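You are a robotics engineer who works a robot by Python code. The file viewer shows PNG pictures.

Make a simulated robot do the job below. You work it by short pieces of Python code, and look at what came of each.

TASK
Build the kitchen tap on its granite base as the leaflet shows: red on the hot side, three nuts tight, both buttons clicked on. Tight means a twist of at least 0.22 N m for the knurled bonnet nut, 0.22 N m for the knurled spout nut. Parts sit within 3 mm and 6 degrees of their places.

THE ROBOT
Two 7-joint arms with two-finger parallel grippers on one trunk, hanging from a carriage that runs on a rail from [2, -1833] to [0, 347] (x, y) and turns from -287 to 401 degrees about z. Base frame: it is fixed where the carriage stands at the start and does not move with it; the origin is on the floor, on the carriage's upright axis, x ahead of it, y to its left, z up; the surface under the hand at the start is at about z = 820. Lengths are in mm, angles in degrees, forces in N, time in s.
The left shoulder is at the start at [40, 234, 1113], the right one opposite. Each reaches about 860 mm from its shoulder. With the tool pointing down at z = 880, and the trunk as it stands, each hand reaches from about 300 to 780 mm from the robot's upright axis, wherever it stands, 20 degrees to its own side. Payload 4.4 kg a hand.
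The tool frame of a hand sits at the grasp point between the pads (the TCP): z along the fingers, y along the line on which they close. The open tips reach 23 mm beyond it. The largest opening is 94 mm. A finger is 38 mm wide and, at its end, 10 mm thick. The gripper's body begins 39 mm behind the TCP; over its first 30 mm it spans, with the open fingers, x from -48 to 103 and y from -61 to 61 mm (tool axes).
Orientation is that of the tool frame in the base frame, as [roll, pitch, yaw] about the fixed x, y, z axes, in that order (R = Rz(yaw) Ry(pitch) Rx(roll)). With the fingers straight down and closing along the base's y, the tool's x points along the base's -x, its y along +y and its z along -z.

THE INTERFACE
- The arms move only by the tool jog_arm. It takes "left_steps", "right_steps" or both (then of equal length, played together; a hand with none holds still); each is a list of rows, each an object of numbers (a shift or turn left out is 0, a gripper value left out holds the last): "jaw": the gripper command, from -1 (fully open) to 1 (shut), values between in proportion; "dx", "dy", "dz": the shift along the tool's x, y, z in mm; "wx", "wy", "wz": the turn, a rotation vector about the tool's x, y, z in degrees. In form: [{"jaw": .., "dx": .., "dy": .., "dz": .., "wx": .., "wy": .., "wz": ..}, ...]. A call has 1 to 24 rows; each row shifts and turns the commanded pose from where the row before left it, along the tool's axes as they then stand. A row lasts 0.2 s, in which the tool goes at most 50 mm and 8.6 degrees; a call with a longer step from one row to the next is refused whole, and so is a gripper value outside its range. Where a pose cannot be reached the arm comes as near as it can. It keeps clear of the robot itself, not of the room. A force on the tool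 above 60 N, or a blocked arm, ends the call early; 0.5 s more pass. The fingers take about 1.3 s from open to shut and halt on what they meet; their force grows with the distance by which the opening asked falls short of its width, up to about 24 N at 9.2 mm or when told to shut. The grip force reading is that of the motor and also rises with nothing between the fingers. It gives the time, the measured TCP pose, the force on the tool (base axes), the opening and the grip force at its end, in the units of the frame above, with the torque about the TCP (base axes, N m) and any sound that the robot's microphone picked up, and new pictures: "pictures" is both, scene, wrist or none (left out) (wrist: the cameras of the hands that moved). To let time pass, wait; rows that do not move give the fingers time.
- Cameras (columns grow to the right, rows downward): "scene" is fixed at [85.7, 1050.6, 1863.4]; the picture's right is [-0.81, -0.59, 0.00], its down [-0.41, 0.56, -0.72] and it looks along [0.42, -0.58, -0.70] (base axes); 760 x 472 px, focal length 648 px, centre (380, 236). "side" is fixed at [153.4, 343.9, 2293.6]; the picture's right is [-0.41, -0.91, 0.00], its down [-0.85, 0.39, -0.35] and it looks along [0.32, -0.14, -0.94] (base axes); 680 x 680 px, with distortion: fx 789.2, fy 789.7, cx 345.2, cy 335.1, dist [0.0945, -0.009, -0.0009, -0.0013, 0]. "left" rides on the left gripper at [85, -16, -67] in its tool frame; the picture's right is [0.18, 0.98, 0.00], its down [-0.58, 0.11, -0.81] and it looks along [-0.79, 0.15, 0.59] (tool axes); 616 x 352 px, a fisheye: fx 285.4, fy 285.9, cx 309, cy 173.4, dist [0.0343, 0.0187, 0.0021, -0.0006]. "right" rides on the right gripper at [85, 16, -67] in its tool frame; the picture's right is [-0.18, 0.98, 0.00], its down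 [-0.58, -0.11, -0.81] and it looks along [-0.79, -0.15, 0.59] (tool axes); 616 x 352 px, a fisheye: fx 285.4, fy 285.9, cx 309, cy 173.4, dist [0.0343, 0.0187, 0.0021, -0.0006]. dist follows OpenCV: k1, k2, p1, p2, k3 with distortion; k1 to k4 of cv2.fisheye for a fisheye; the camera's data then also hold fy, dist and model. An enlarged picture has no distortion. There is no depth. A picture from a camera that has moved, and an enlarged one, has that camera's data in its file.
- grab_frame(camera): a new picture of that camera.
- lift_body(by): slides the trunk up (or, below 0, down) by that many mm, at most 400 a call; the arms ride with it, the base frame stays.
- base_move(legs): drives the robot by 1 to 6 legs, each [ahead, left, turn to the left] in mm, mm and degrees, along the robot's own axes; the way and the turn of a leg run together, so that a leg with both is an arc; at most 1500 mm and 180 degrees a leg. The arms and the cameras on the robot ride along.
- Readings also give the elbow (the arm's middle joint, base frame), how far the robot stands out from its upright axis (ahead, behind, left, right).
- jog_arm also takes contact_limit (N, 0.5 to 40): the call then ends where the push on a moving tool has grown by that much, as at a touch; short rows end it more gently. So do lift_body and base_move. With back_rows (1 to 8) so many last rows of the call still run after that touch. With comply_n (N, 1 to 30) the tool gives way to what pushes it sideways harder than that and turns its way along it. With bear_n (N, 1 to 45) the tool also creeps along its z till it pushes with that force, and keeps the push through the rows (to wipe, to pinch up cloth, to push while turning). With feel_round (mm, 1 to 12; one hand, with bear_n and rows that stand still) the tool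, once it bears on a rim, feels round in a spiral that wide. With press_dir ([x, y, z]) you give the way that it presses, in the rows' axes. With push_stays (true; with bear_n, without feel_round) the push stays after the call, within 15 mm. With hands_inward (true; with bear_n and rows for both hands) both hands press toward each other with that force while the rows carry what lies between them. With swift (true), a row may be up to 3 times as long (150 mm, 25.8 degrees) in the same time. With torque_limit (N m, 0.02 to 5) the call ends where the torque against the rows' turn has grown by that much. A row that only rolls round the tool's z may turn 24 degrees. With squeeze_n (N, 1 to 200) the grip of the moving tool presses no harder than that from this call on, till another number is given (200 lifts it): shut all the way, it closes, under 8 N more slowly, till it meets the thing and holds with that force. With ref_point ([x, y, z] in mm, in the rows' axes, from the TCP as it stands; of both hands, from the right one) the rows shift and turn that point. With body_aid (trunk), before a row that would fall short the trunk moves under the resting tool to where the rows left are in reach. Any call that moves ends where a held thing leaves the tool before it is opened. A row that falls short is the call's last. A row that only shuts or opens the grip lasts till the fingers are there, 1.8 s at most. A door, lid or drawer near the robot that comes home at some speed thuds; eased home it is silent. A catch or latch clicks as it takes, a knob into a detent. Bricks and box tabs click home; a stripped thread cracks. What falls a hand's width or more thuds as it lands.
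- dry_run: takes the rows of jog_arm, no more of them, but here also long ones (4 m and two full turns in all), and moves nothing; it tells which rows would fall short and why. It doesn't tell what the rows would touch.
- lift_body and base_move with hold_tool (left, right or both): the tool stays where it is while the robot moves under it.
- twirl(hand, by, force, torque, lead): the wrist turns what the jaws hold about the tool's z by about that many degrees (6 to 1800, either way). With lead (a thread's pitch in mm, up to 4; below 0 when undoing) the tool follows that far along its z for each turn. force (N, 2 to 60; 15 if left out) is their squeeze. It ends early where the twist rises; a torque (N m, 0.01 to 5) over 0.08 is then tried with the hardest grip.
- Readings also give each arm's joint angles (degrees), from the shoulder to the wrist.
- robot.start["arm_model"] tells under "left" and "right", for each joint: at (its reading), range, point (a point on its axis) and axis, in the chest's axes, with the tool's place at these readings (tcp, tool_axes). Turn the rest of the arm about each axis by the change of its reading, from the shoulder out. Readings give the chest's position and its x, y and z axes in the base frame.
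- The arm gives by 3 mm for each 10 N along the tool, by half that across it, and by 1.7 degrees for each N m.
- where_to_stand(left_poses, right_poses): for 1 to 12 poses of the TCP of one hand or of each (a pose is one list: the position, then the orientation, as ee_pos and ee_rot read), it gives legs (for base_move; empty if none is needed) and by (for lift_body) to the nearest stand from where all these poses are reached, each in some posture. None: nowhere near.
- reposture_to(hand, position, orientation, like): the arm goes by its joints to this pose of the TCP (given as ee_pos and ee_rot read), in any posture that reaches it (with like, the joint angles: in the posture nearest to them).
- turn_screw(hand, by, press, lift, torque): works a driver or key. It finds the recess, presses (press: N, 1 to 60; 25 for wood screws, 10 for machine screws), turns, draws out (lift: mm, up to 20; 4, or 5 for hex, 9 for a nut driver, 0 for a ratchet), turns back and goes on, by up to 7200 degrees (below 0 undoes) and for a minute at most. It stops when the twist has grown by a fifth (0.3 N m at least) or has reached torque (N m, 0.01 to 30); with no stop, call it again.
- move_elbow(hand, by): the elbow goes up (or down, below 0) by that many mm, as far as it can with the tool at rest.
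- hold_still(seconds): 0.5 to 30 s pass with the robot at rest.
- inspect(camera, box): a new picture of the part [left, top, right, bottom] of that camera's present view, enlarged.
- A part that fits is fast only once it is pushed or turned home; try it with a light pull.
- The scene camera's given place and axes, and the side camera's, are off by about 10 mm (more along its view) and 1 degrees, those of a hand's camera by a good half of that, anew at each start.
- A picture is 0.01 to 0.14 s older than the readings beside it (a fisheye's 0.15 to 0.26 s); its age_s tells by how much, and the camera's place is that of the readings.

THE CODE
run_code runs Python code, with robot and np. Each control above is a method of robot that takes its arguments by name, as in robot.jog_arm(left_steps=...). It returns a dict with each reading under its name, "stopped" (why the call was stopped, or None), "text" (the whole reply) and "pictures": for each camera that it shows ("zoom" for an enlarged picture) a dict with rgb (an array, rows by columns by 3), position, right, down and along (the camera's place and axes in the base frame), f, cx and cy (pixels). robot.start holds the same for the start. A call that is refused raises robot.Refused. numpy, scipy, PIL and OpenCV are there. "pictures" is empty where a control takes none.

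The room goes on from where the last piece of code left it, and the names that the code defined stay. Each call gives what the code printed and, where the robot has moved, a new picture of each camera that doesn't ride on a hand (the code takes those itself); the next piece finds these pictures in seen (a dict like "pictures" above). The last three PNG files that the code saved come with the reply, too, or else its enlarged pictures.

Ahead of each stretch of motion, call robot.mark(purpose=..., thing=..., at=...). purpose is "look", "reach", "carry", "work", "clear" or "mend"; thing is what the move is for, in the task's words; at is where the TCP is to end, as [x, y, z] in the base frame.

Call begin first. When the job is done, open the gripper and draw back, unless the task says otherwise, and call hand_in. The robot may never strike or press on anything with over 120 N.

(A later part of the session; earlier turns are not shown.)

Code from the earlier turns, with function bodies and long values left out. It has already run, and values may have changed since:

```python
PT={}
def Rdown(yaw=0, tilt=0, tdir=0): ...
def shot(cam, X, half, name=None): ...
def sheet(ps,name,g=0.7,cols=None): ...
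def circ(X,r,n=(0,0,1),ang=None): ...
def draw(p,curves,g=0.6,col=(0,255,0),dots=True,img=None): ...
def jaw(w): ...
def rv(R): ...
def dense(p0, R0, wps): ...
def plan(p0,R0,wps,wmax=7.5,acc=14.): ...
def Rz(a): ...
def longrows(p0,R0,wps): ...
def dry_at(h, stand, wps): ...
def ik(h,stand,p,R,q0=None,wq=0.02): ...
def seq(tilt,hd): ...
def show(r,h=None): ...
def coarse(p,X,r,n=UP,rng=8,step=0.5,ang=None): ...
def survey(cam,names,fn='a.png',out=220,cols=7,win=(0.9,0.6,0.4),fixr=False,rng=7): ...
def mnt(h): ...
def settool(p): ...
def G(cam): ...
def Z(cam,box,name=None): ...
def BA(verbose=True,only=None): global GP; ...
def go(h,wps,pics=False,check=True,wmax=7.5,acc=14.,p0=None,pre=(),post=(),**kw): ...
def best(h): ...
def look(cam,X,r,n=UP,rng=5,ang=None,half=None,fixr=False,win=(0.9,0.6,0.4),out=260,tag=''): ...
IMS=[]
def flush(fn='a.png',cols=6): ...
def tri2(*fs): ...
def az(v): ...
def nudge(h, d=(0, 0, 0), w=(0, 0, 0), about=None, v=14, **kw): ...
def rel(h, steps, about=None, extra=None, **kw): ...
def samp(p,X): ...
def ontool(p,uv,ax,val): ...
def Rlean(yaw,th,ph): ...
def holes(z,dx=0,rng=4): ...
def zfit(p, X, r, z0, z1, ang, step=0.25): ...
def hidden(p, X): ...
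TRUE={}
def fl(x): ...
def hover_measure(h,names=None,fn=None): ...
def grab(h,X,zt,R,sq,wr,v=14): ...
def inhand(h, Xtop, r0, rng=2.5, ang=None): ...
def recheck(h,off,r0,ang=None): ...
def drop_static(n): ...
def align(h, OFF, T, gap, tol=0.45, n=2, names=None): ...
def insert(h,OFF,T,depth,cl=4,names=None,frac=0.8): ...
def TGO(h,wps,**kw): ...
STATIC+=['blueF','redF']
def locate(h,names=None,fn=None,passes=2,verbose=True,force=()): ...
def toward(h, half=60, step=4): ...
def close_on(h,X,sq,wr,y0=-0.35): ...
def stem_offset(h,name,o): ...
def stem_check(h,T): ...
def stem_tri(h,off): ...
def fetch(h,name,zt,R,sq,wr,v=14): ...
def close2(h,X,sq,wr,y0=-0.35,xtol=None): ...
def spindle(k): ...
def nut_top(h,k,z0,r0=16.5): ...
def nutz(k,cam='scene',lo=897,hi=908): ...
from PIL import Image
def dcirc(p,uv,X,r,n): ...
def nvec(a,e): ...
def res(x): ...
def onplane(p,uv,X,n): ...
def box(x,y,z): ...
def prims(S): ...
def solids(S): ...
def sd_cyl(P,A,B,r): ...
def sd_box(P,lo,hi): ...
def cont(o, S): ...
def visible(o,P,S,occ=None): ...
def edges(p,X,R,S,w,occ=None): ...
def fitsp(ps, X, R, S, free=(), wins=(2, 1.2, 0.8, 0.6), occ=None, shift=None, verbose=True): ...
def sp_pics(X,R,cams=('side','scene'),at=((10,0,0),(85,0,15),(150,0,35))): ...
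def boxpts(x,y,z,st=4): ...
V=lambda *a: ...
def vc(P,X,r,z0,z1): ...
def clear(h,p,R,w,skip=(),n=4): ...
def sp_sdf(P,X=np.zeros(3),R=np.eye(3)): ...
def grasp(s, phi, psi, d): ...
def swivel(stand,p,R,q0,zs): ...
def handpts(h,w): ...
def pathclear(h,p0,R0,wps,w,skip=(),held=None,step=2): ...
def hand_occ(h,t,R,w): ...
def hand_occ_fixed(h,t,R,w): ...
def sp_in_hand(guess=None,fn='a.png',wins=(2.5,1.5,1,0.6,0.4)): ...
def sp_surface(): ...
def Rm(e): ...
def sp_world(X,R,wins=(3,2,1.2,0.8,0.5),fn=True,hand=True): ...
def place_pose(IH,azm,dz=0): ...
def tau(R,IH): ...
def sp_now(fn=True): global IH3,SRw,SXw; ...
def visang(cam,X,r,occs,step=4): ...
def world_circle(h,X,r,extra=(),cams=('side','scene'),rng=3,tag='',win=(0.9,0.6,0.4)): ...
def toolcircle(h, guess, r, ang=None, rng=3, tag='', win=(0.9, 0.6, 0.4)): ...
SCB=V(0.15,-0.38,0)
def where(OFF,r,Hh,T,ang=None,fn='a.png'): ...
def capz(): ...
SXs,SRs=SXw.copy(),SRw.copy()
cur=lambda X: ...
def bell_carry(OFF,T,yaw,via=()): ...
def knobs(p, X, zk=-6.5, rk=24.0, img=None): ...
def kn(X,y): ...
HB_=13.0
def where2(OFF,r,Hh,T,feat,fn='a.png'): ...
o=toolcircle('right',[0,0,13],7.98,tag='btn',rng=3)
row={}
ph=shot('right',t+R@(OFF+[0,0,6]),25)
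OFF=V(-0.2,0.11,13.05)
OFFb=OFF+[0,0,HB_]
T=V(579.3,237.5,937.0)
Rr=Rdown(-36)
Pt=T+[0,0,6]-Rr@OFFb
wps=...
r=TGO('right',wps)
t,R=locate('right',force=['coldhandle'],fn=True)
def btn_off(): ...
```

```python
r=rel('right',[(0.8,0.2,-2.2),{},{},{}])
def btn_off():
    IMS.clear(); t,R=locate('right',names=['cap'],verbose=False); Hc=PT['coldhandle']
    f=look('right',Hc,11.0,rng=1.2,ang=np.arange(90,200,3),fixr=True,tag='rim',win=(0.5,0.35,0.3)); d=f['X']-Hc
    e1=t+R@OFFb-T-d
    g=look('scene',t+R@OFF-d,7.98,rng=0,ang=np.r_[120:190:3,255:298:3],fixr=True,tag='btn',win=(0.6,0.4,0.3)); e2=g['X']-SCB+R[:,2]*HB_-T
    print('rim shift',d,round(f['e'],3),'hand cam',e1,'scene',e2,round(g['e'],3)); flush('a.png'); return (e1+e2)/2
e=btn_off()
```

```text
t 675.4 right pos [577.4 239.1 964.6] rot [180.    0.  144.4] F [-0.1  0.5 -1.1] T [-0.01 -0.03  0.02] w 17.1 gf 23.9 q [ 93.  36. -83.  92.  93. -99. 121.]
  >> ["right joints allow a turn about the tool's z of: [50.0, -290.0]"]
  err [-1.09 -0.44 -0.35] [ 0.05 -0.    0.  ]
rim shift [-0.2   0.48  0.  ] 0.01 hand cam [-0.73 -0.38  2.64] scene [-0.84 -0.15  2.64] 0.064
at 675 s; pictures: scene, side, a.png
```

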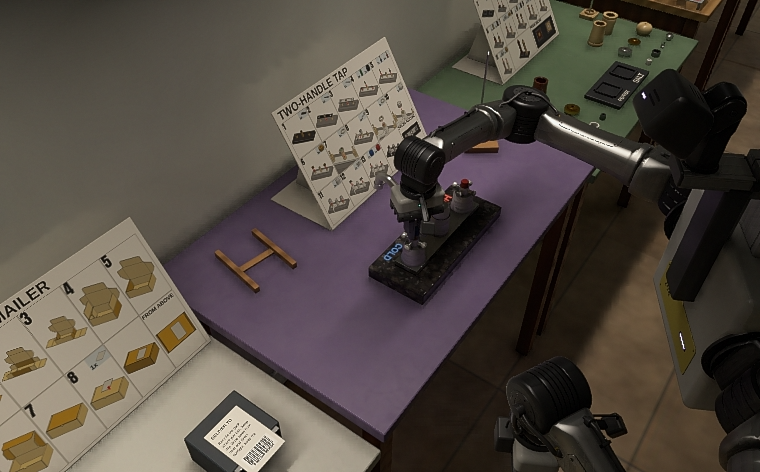

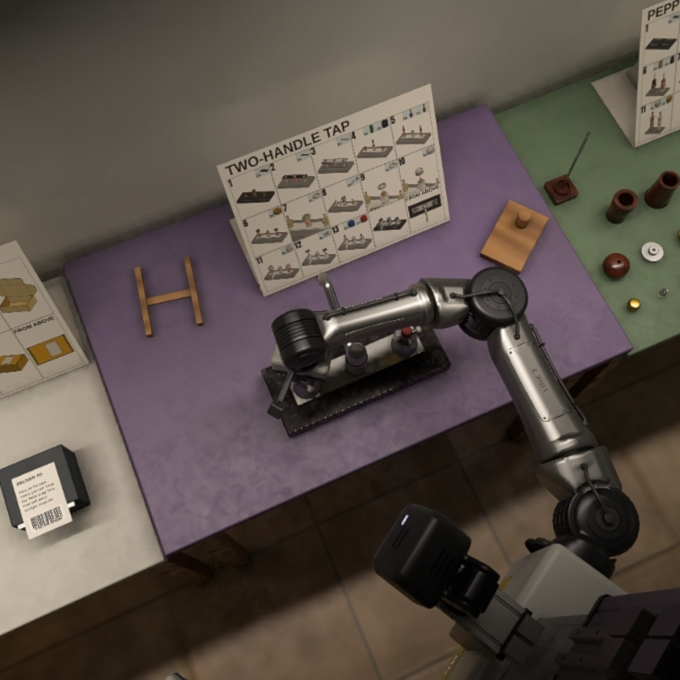

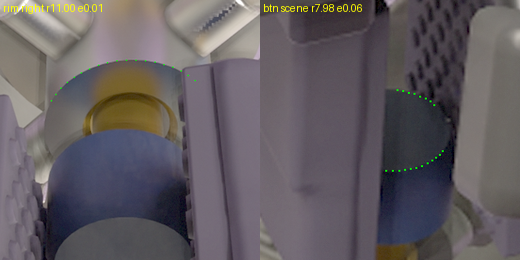

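```python
robot.mark(purpose='work',thing='blue button',at=fl(TRUE['right'][0]-[0,0,10.5]))
r=rel('right',[(0.55,0.2,-1.0),(0,0,-1.5),(0,0,-2),(0,0,-2),(0,0,-2),(0,0,-1.5),(0,0,-1.2),{},{}],contact_limit=6)
e=btn_off(); IMS.clear(); o2=toolcircle('right',OFF,7.98,tag='btn',rng=1.5)
sheet([shot('scene',T+[0,0,-2],25),shot('right',T-[0,0,2],28)],'b.png',0.55)
```

```text
t 677.4 right pos [579.1 239.6 954.2] rot [180.    0.  144.4] F [0.  0.1 1.9] T [0.01 0.02 0.02] w 17.1 gf 24.3 q [ 92.  36. -83.  93.  92. -98. 121.]
  >> ["right joints allow a turn about the tool's z of: [50.0, -290.0]"]
  err [0.51 0.93 1.67] [-0.02 -0.   -0.  ]
rim shift [-0.24  0.56  0.  ] 0.01 hand cam [ 0.02  0.36 -7.35] scene [-0.12  0.48 -7.35] 0.045
btn in tool [-0.22  0.08 13.02] r 7.98 e 0.016
at 677 s; pictures: scene, side, a.png, b.png
```

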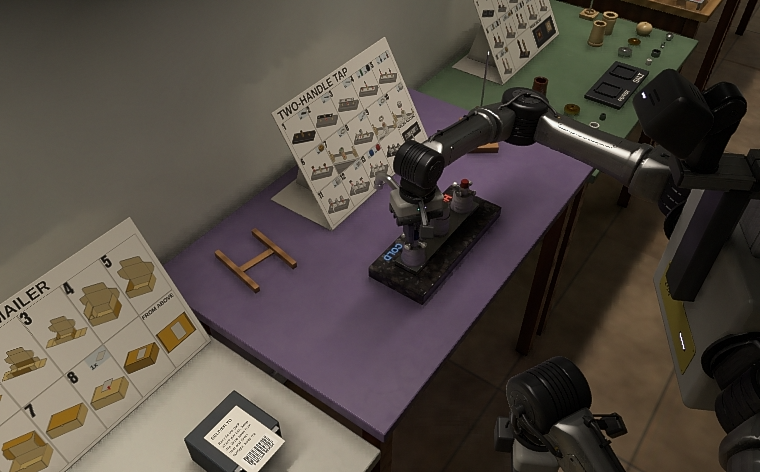

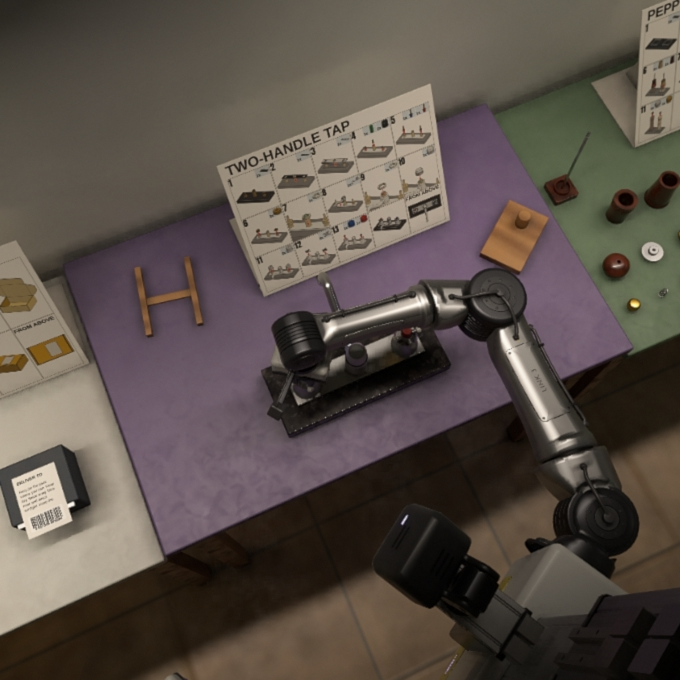

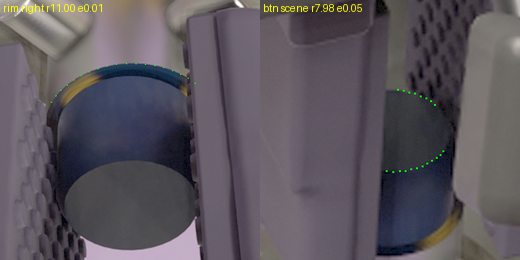

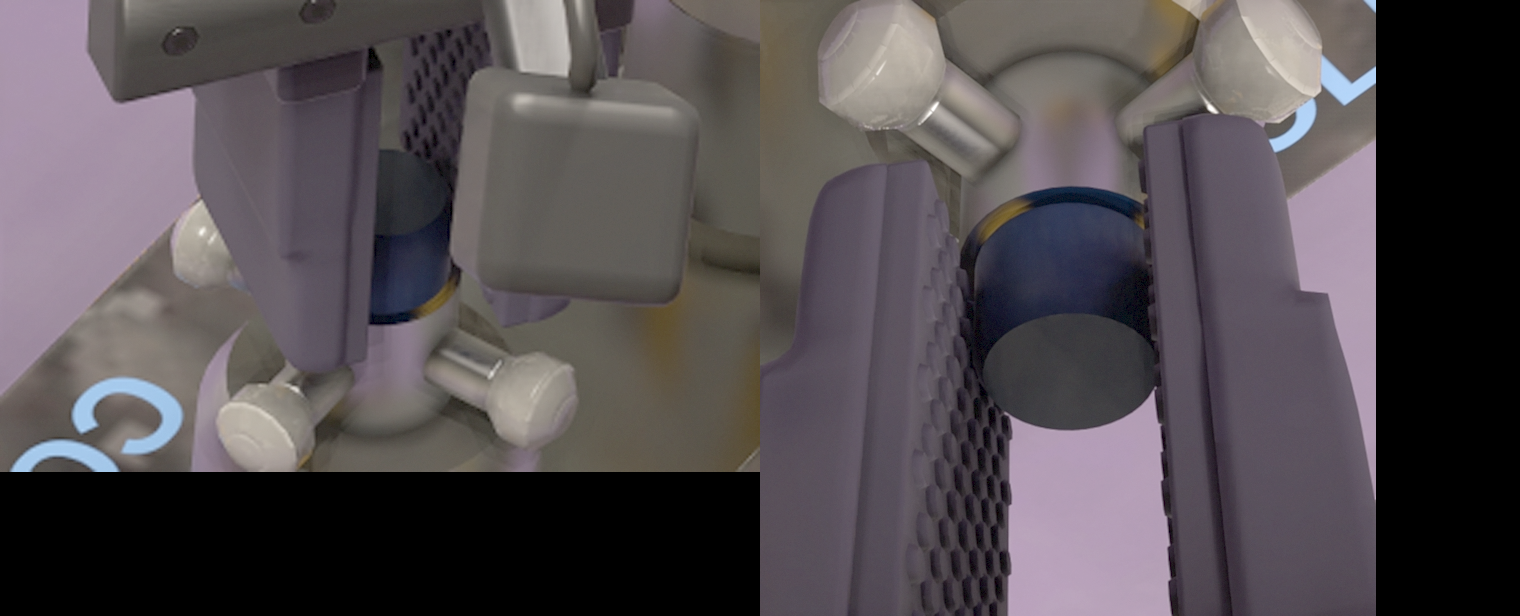

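```python
r=show(robot.jog_arm(right_steps=[dict(dz=0.7),dict(dz=0.7),dict(dz=0.6),{},{}],contact_limit=10),'right'); Fz=r['right_force'][2]
e=btn_off()
```

```text
t 678.6 right pos [580.2 239.1 954.1] rot [180.    0.  144.4] F [-1.  -0.9  4.3] T [-0.01  0.03  0.01] w 17.1 gf 24.0 q [ 92.  36. -83.  93.  92. -98. 121.]
  >> ["right joints allow a turn about the tool's z of: [50.0, -290.0]", 'heard: snap']
rim shift [-0.07  0.33  0.  ] 0.013 hand cam [ 0.37 -0.16 -8.45] scene [ 0.19 -0.03 -8.45] 0.044
at 679 s; pictures: scene, side, a.png
```

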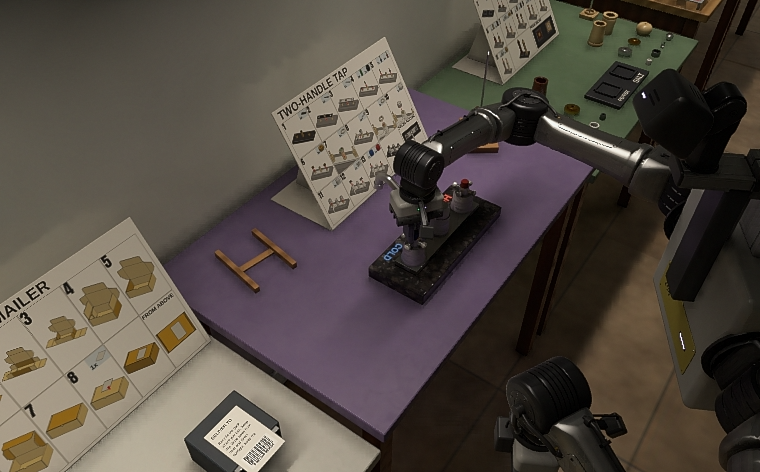

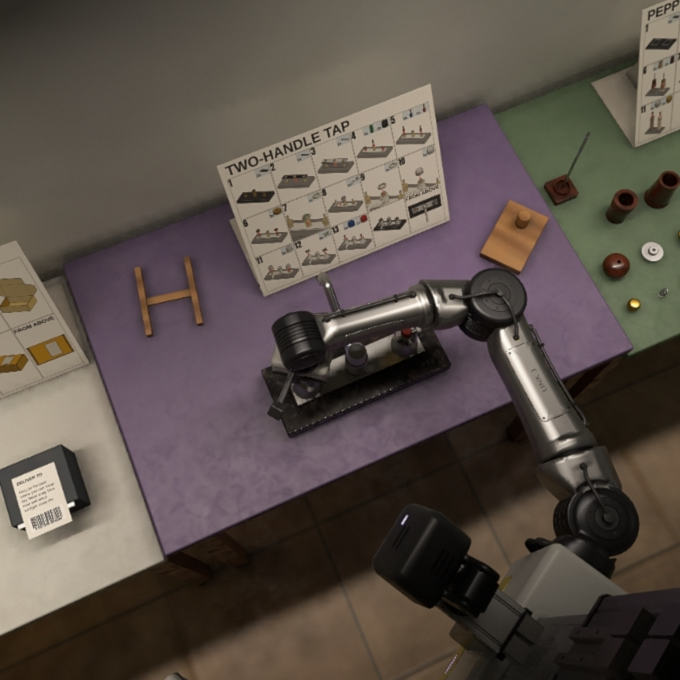

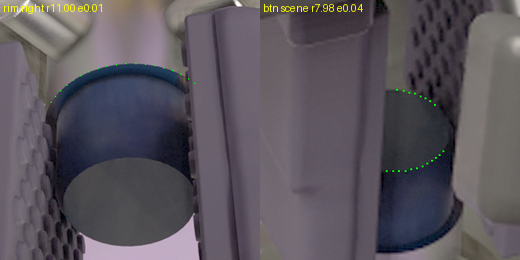

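```python
r=show(robot.jog_arm(right_steps=[dict(dz=-0.4)]*6+[{},{},{}]),'right')
e=btn_off(); IMS.clear(); o2=toolcircle('right',OFF,7.98,tag='btn',rng=1.5)
```

```text
t 680.5 right pos [580.2 239.1 954.1] rot [180.    0.  144.4] F [ 0.4 -0.4 -3.2] T [ 0.   -0.03 -0.01] w 17.1 gf 23.9 q [ 92.  36. -83.  93.  92. -98. 121.]
  >> ["right joints allow a turn about the tool's z of: [50.0, -290.0]"]
rim shift [-0.04  0.32  0.  ] 0.013 hand cam [ 0.32 -0.18 -8.45] scene [ 0.2  -0.05 -8.45] 0.042
btn in tool [-0.24  0.08 13.04] r 7.98 e 0.02
at 681 s; pictures: scene, side, a.png
```

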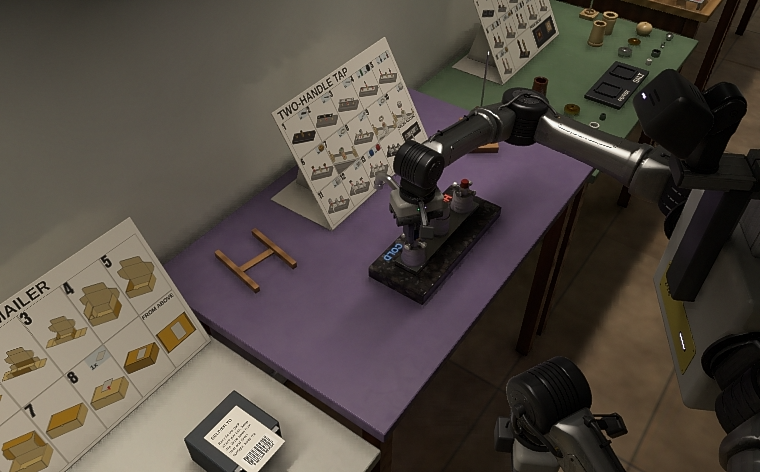

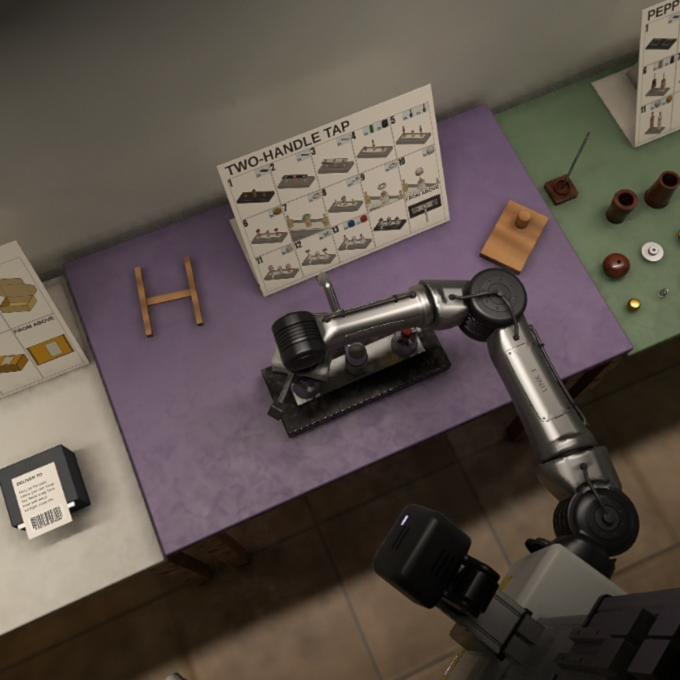

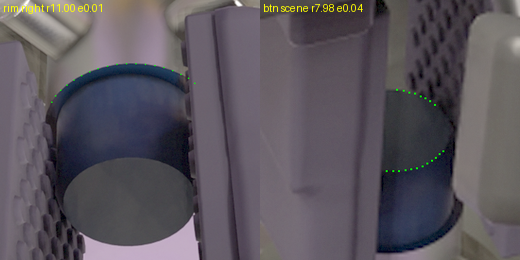

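```python
Pe=V(520,-130,1030); robot.mark(purpose='clear',thing='blue button',at=fl(Pe))
r=show(robot.jog_arm(right_steps=[{'jaw':jaw(40)},{}]),'right'); TRUE.pop('right',None); t,R=best('right')
wps=[dict(p=[t[0],t[1],1015],R=R,v=26,r=25),dict(p=Pe,R=Rdown(-10),w=94,v=44)]
print(pathclear('right',t,R,wps,94,step=2))
r=TGO('right',wps,post=[])
SXw,SRw=sp_world(SXs,SRs,fn=False,wins=(2,1.2,0.8,0.5))
IMS.clear()
for n,X,rr in[('blue',V(579.4,237.4,942.1),7.98),('red',PT['redtop'],7.98),('cap',PT['cap'],15.0)]:
    fs=[look(c,X,rr,rng=1.5,tag=n) for c in('side','scene')]; print(n,tri2(*fs))
print('handle yaws',[round(knobs(shot('side',PT[n]-[0,0,8],40),PT[n],zk=-9.8,rk=24.7),1) for n in('hothandle','coldhandle')])
a=shot('scene',V(610,135,900),150); b=shot('side',V(620,135,900),190); sheet([a,b],'a.png',0.6)
sheet([shot('scene',V(580,237,905),50),shot('scene',V(580,135,905),50)],'b.png',0.55)
```

```text
t 681.7 right pos [579.1 239.6 957.2] rot [180.    0.  144.4] F [0.8 0.5 0.1] T [-0.03  0.    0.01] w 39.9 gf 0.0 q [ 92.  36. -83.  92.  92. -98. 121.]
  >> ["right joints allow a turn about the tool's z of: [50.0, -290.0]"]
(14, [((16.8, 0), ('finger', 'cold')), ((28.3, 0), ('finger', 'mid')), ((36.1, 0), ('finger', 'spout')), ((61.7, 10), ('finger', 'hot')), ((124.2, 10), ('housing', 'hot')), ((148.6, 12), ('finger', 'plate'))])
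t 684.9 right pos [ 516.4 -129.8 1031.5] rot [-180.     0.2  170. ] F [0.1 0.5 0.1] T [ 0.   -0.02  0.02] w 93.8 gf 0.0 q [  94.   91.  -70.  122.  103. -110.   72.]
  >> ["right joints allow a turn about the tool's z of: [100.0, -240.0]"]
  rows 14 err [-3.6  0.2  1.5] [-0.03 -0.2   0.  ] cam err [-3.89 -0.61  0.02] [-0.09 -0.12  0.08]
spout [579.54 135.77 892.85] sd [0.02 0.02 0.04 0.05 0.02 0.02] med 0.049 n [141, 59, 39, 154, 140, 66] {} {}
hub bottom - post top [ -0.28   0.54 -52.72] turn from upright [ 0.03 -0.02 -1.62]
blue (array([579.53, 237.35, 941.92]), array([0.02, 0.02]))
red (array([580.41,  34.04, 942.14]), array([0.05, 0.05]))
cap (array([579.71, 135.36, 943.76]), array([0., 0.]))
handle yaws [np.float64(0.8), np.float64(-2.4)]
at 685 s; pictures: scene, side, a.png, b.png
```

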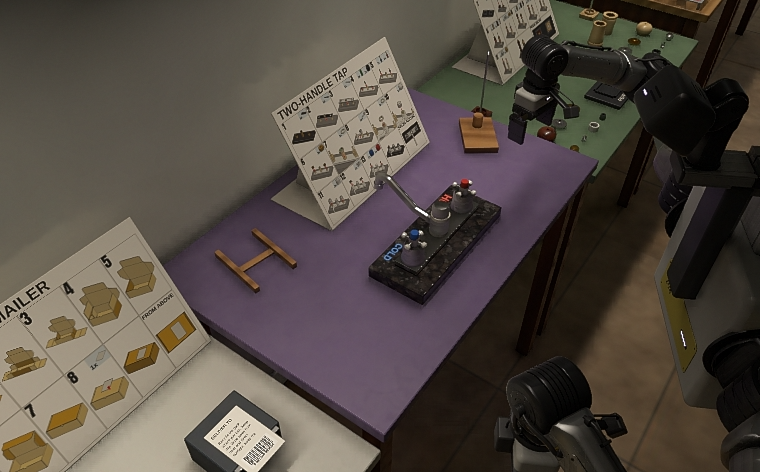

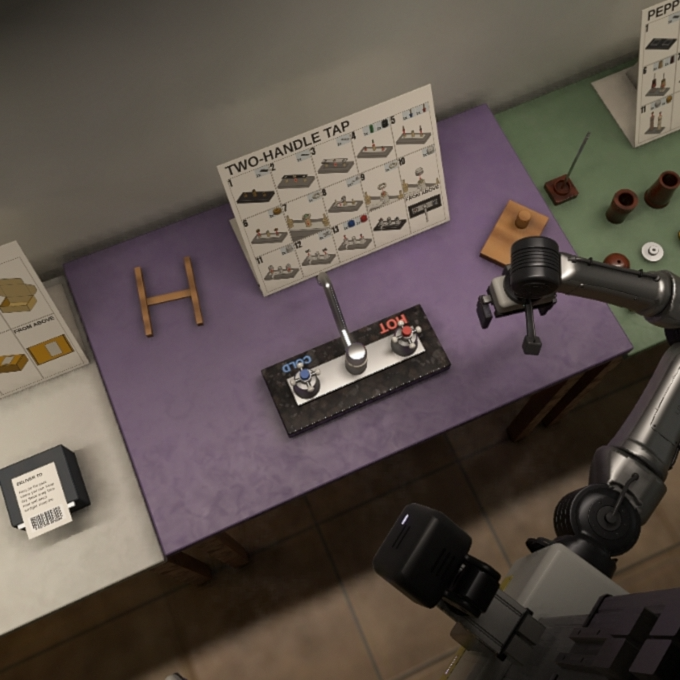

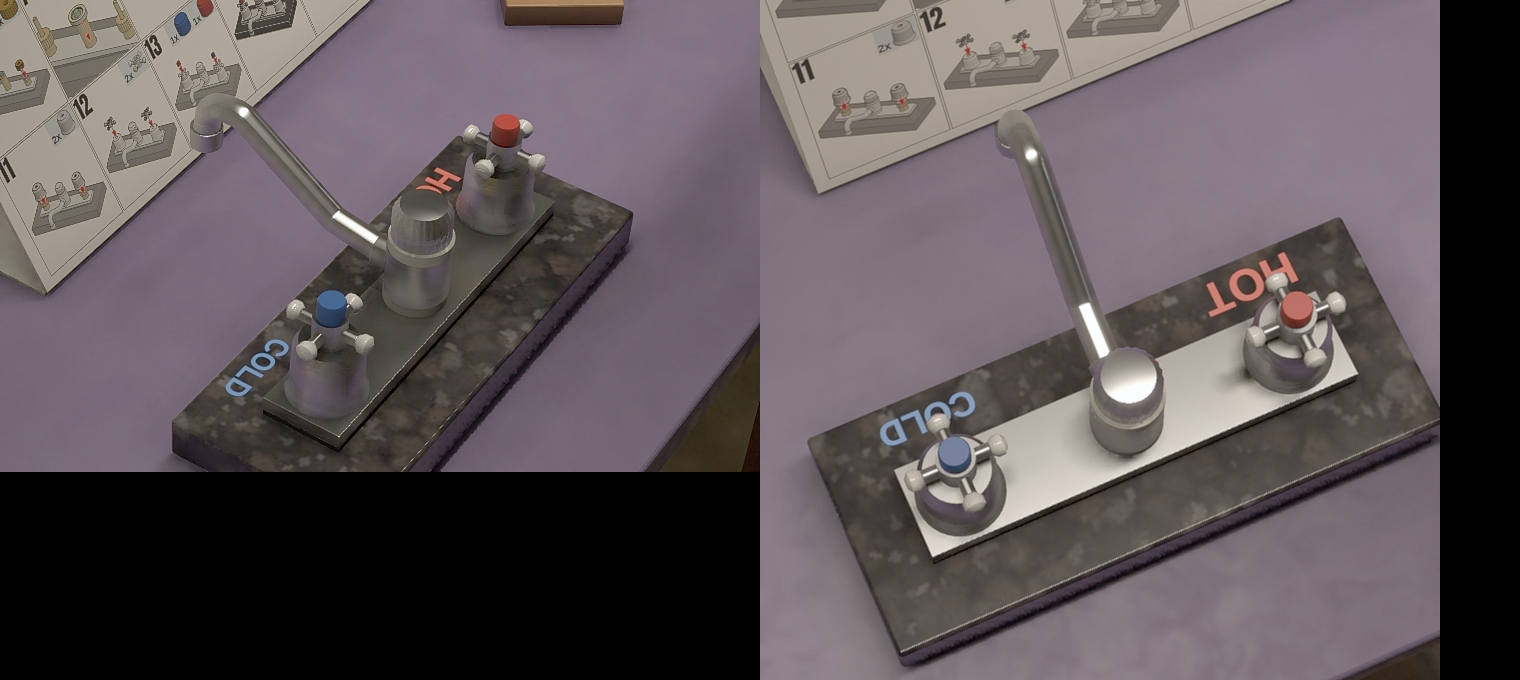

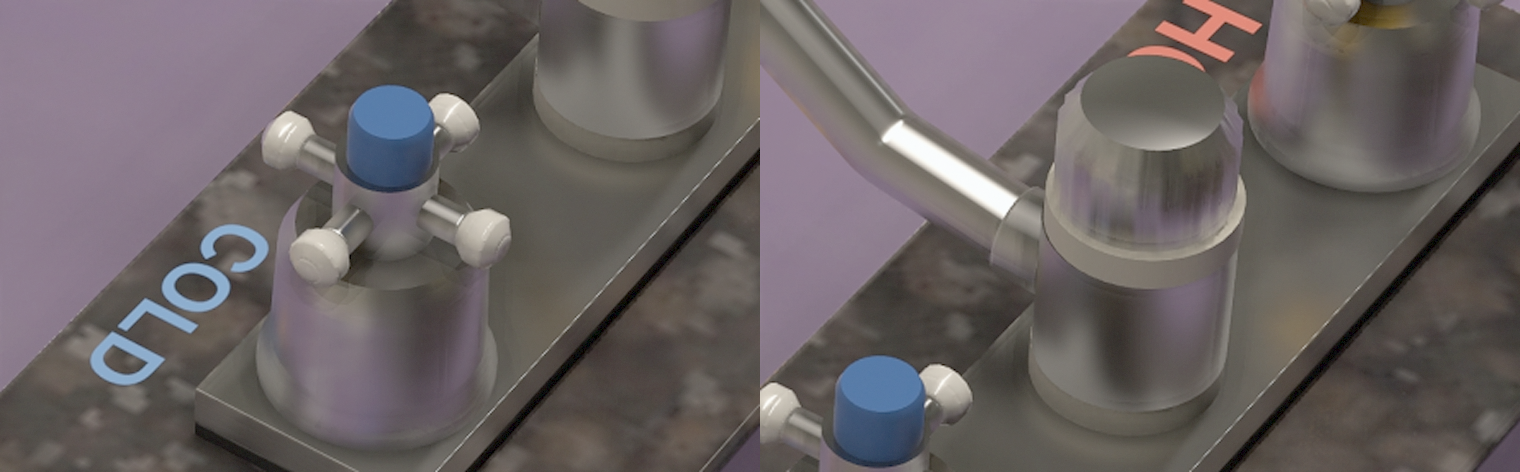

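Request:
hand_in()

```text
Handed in.
```

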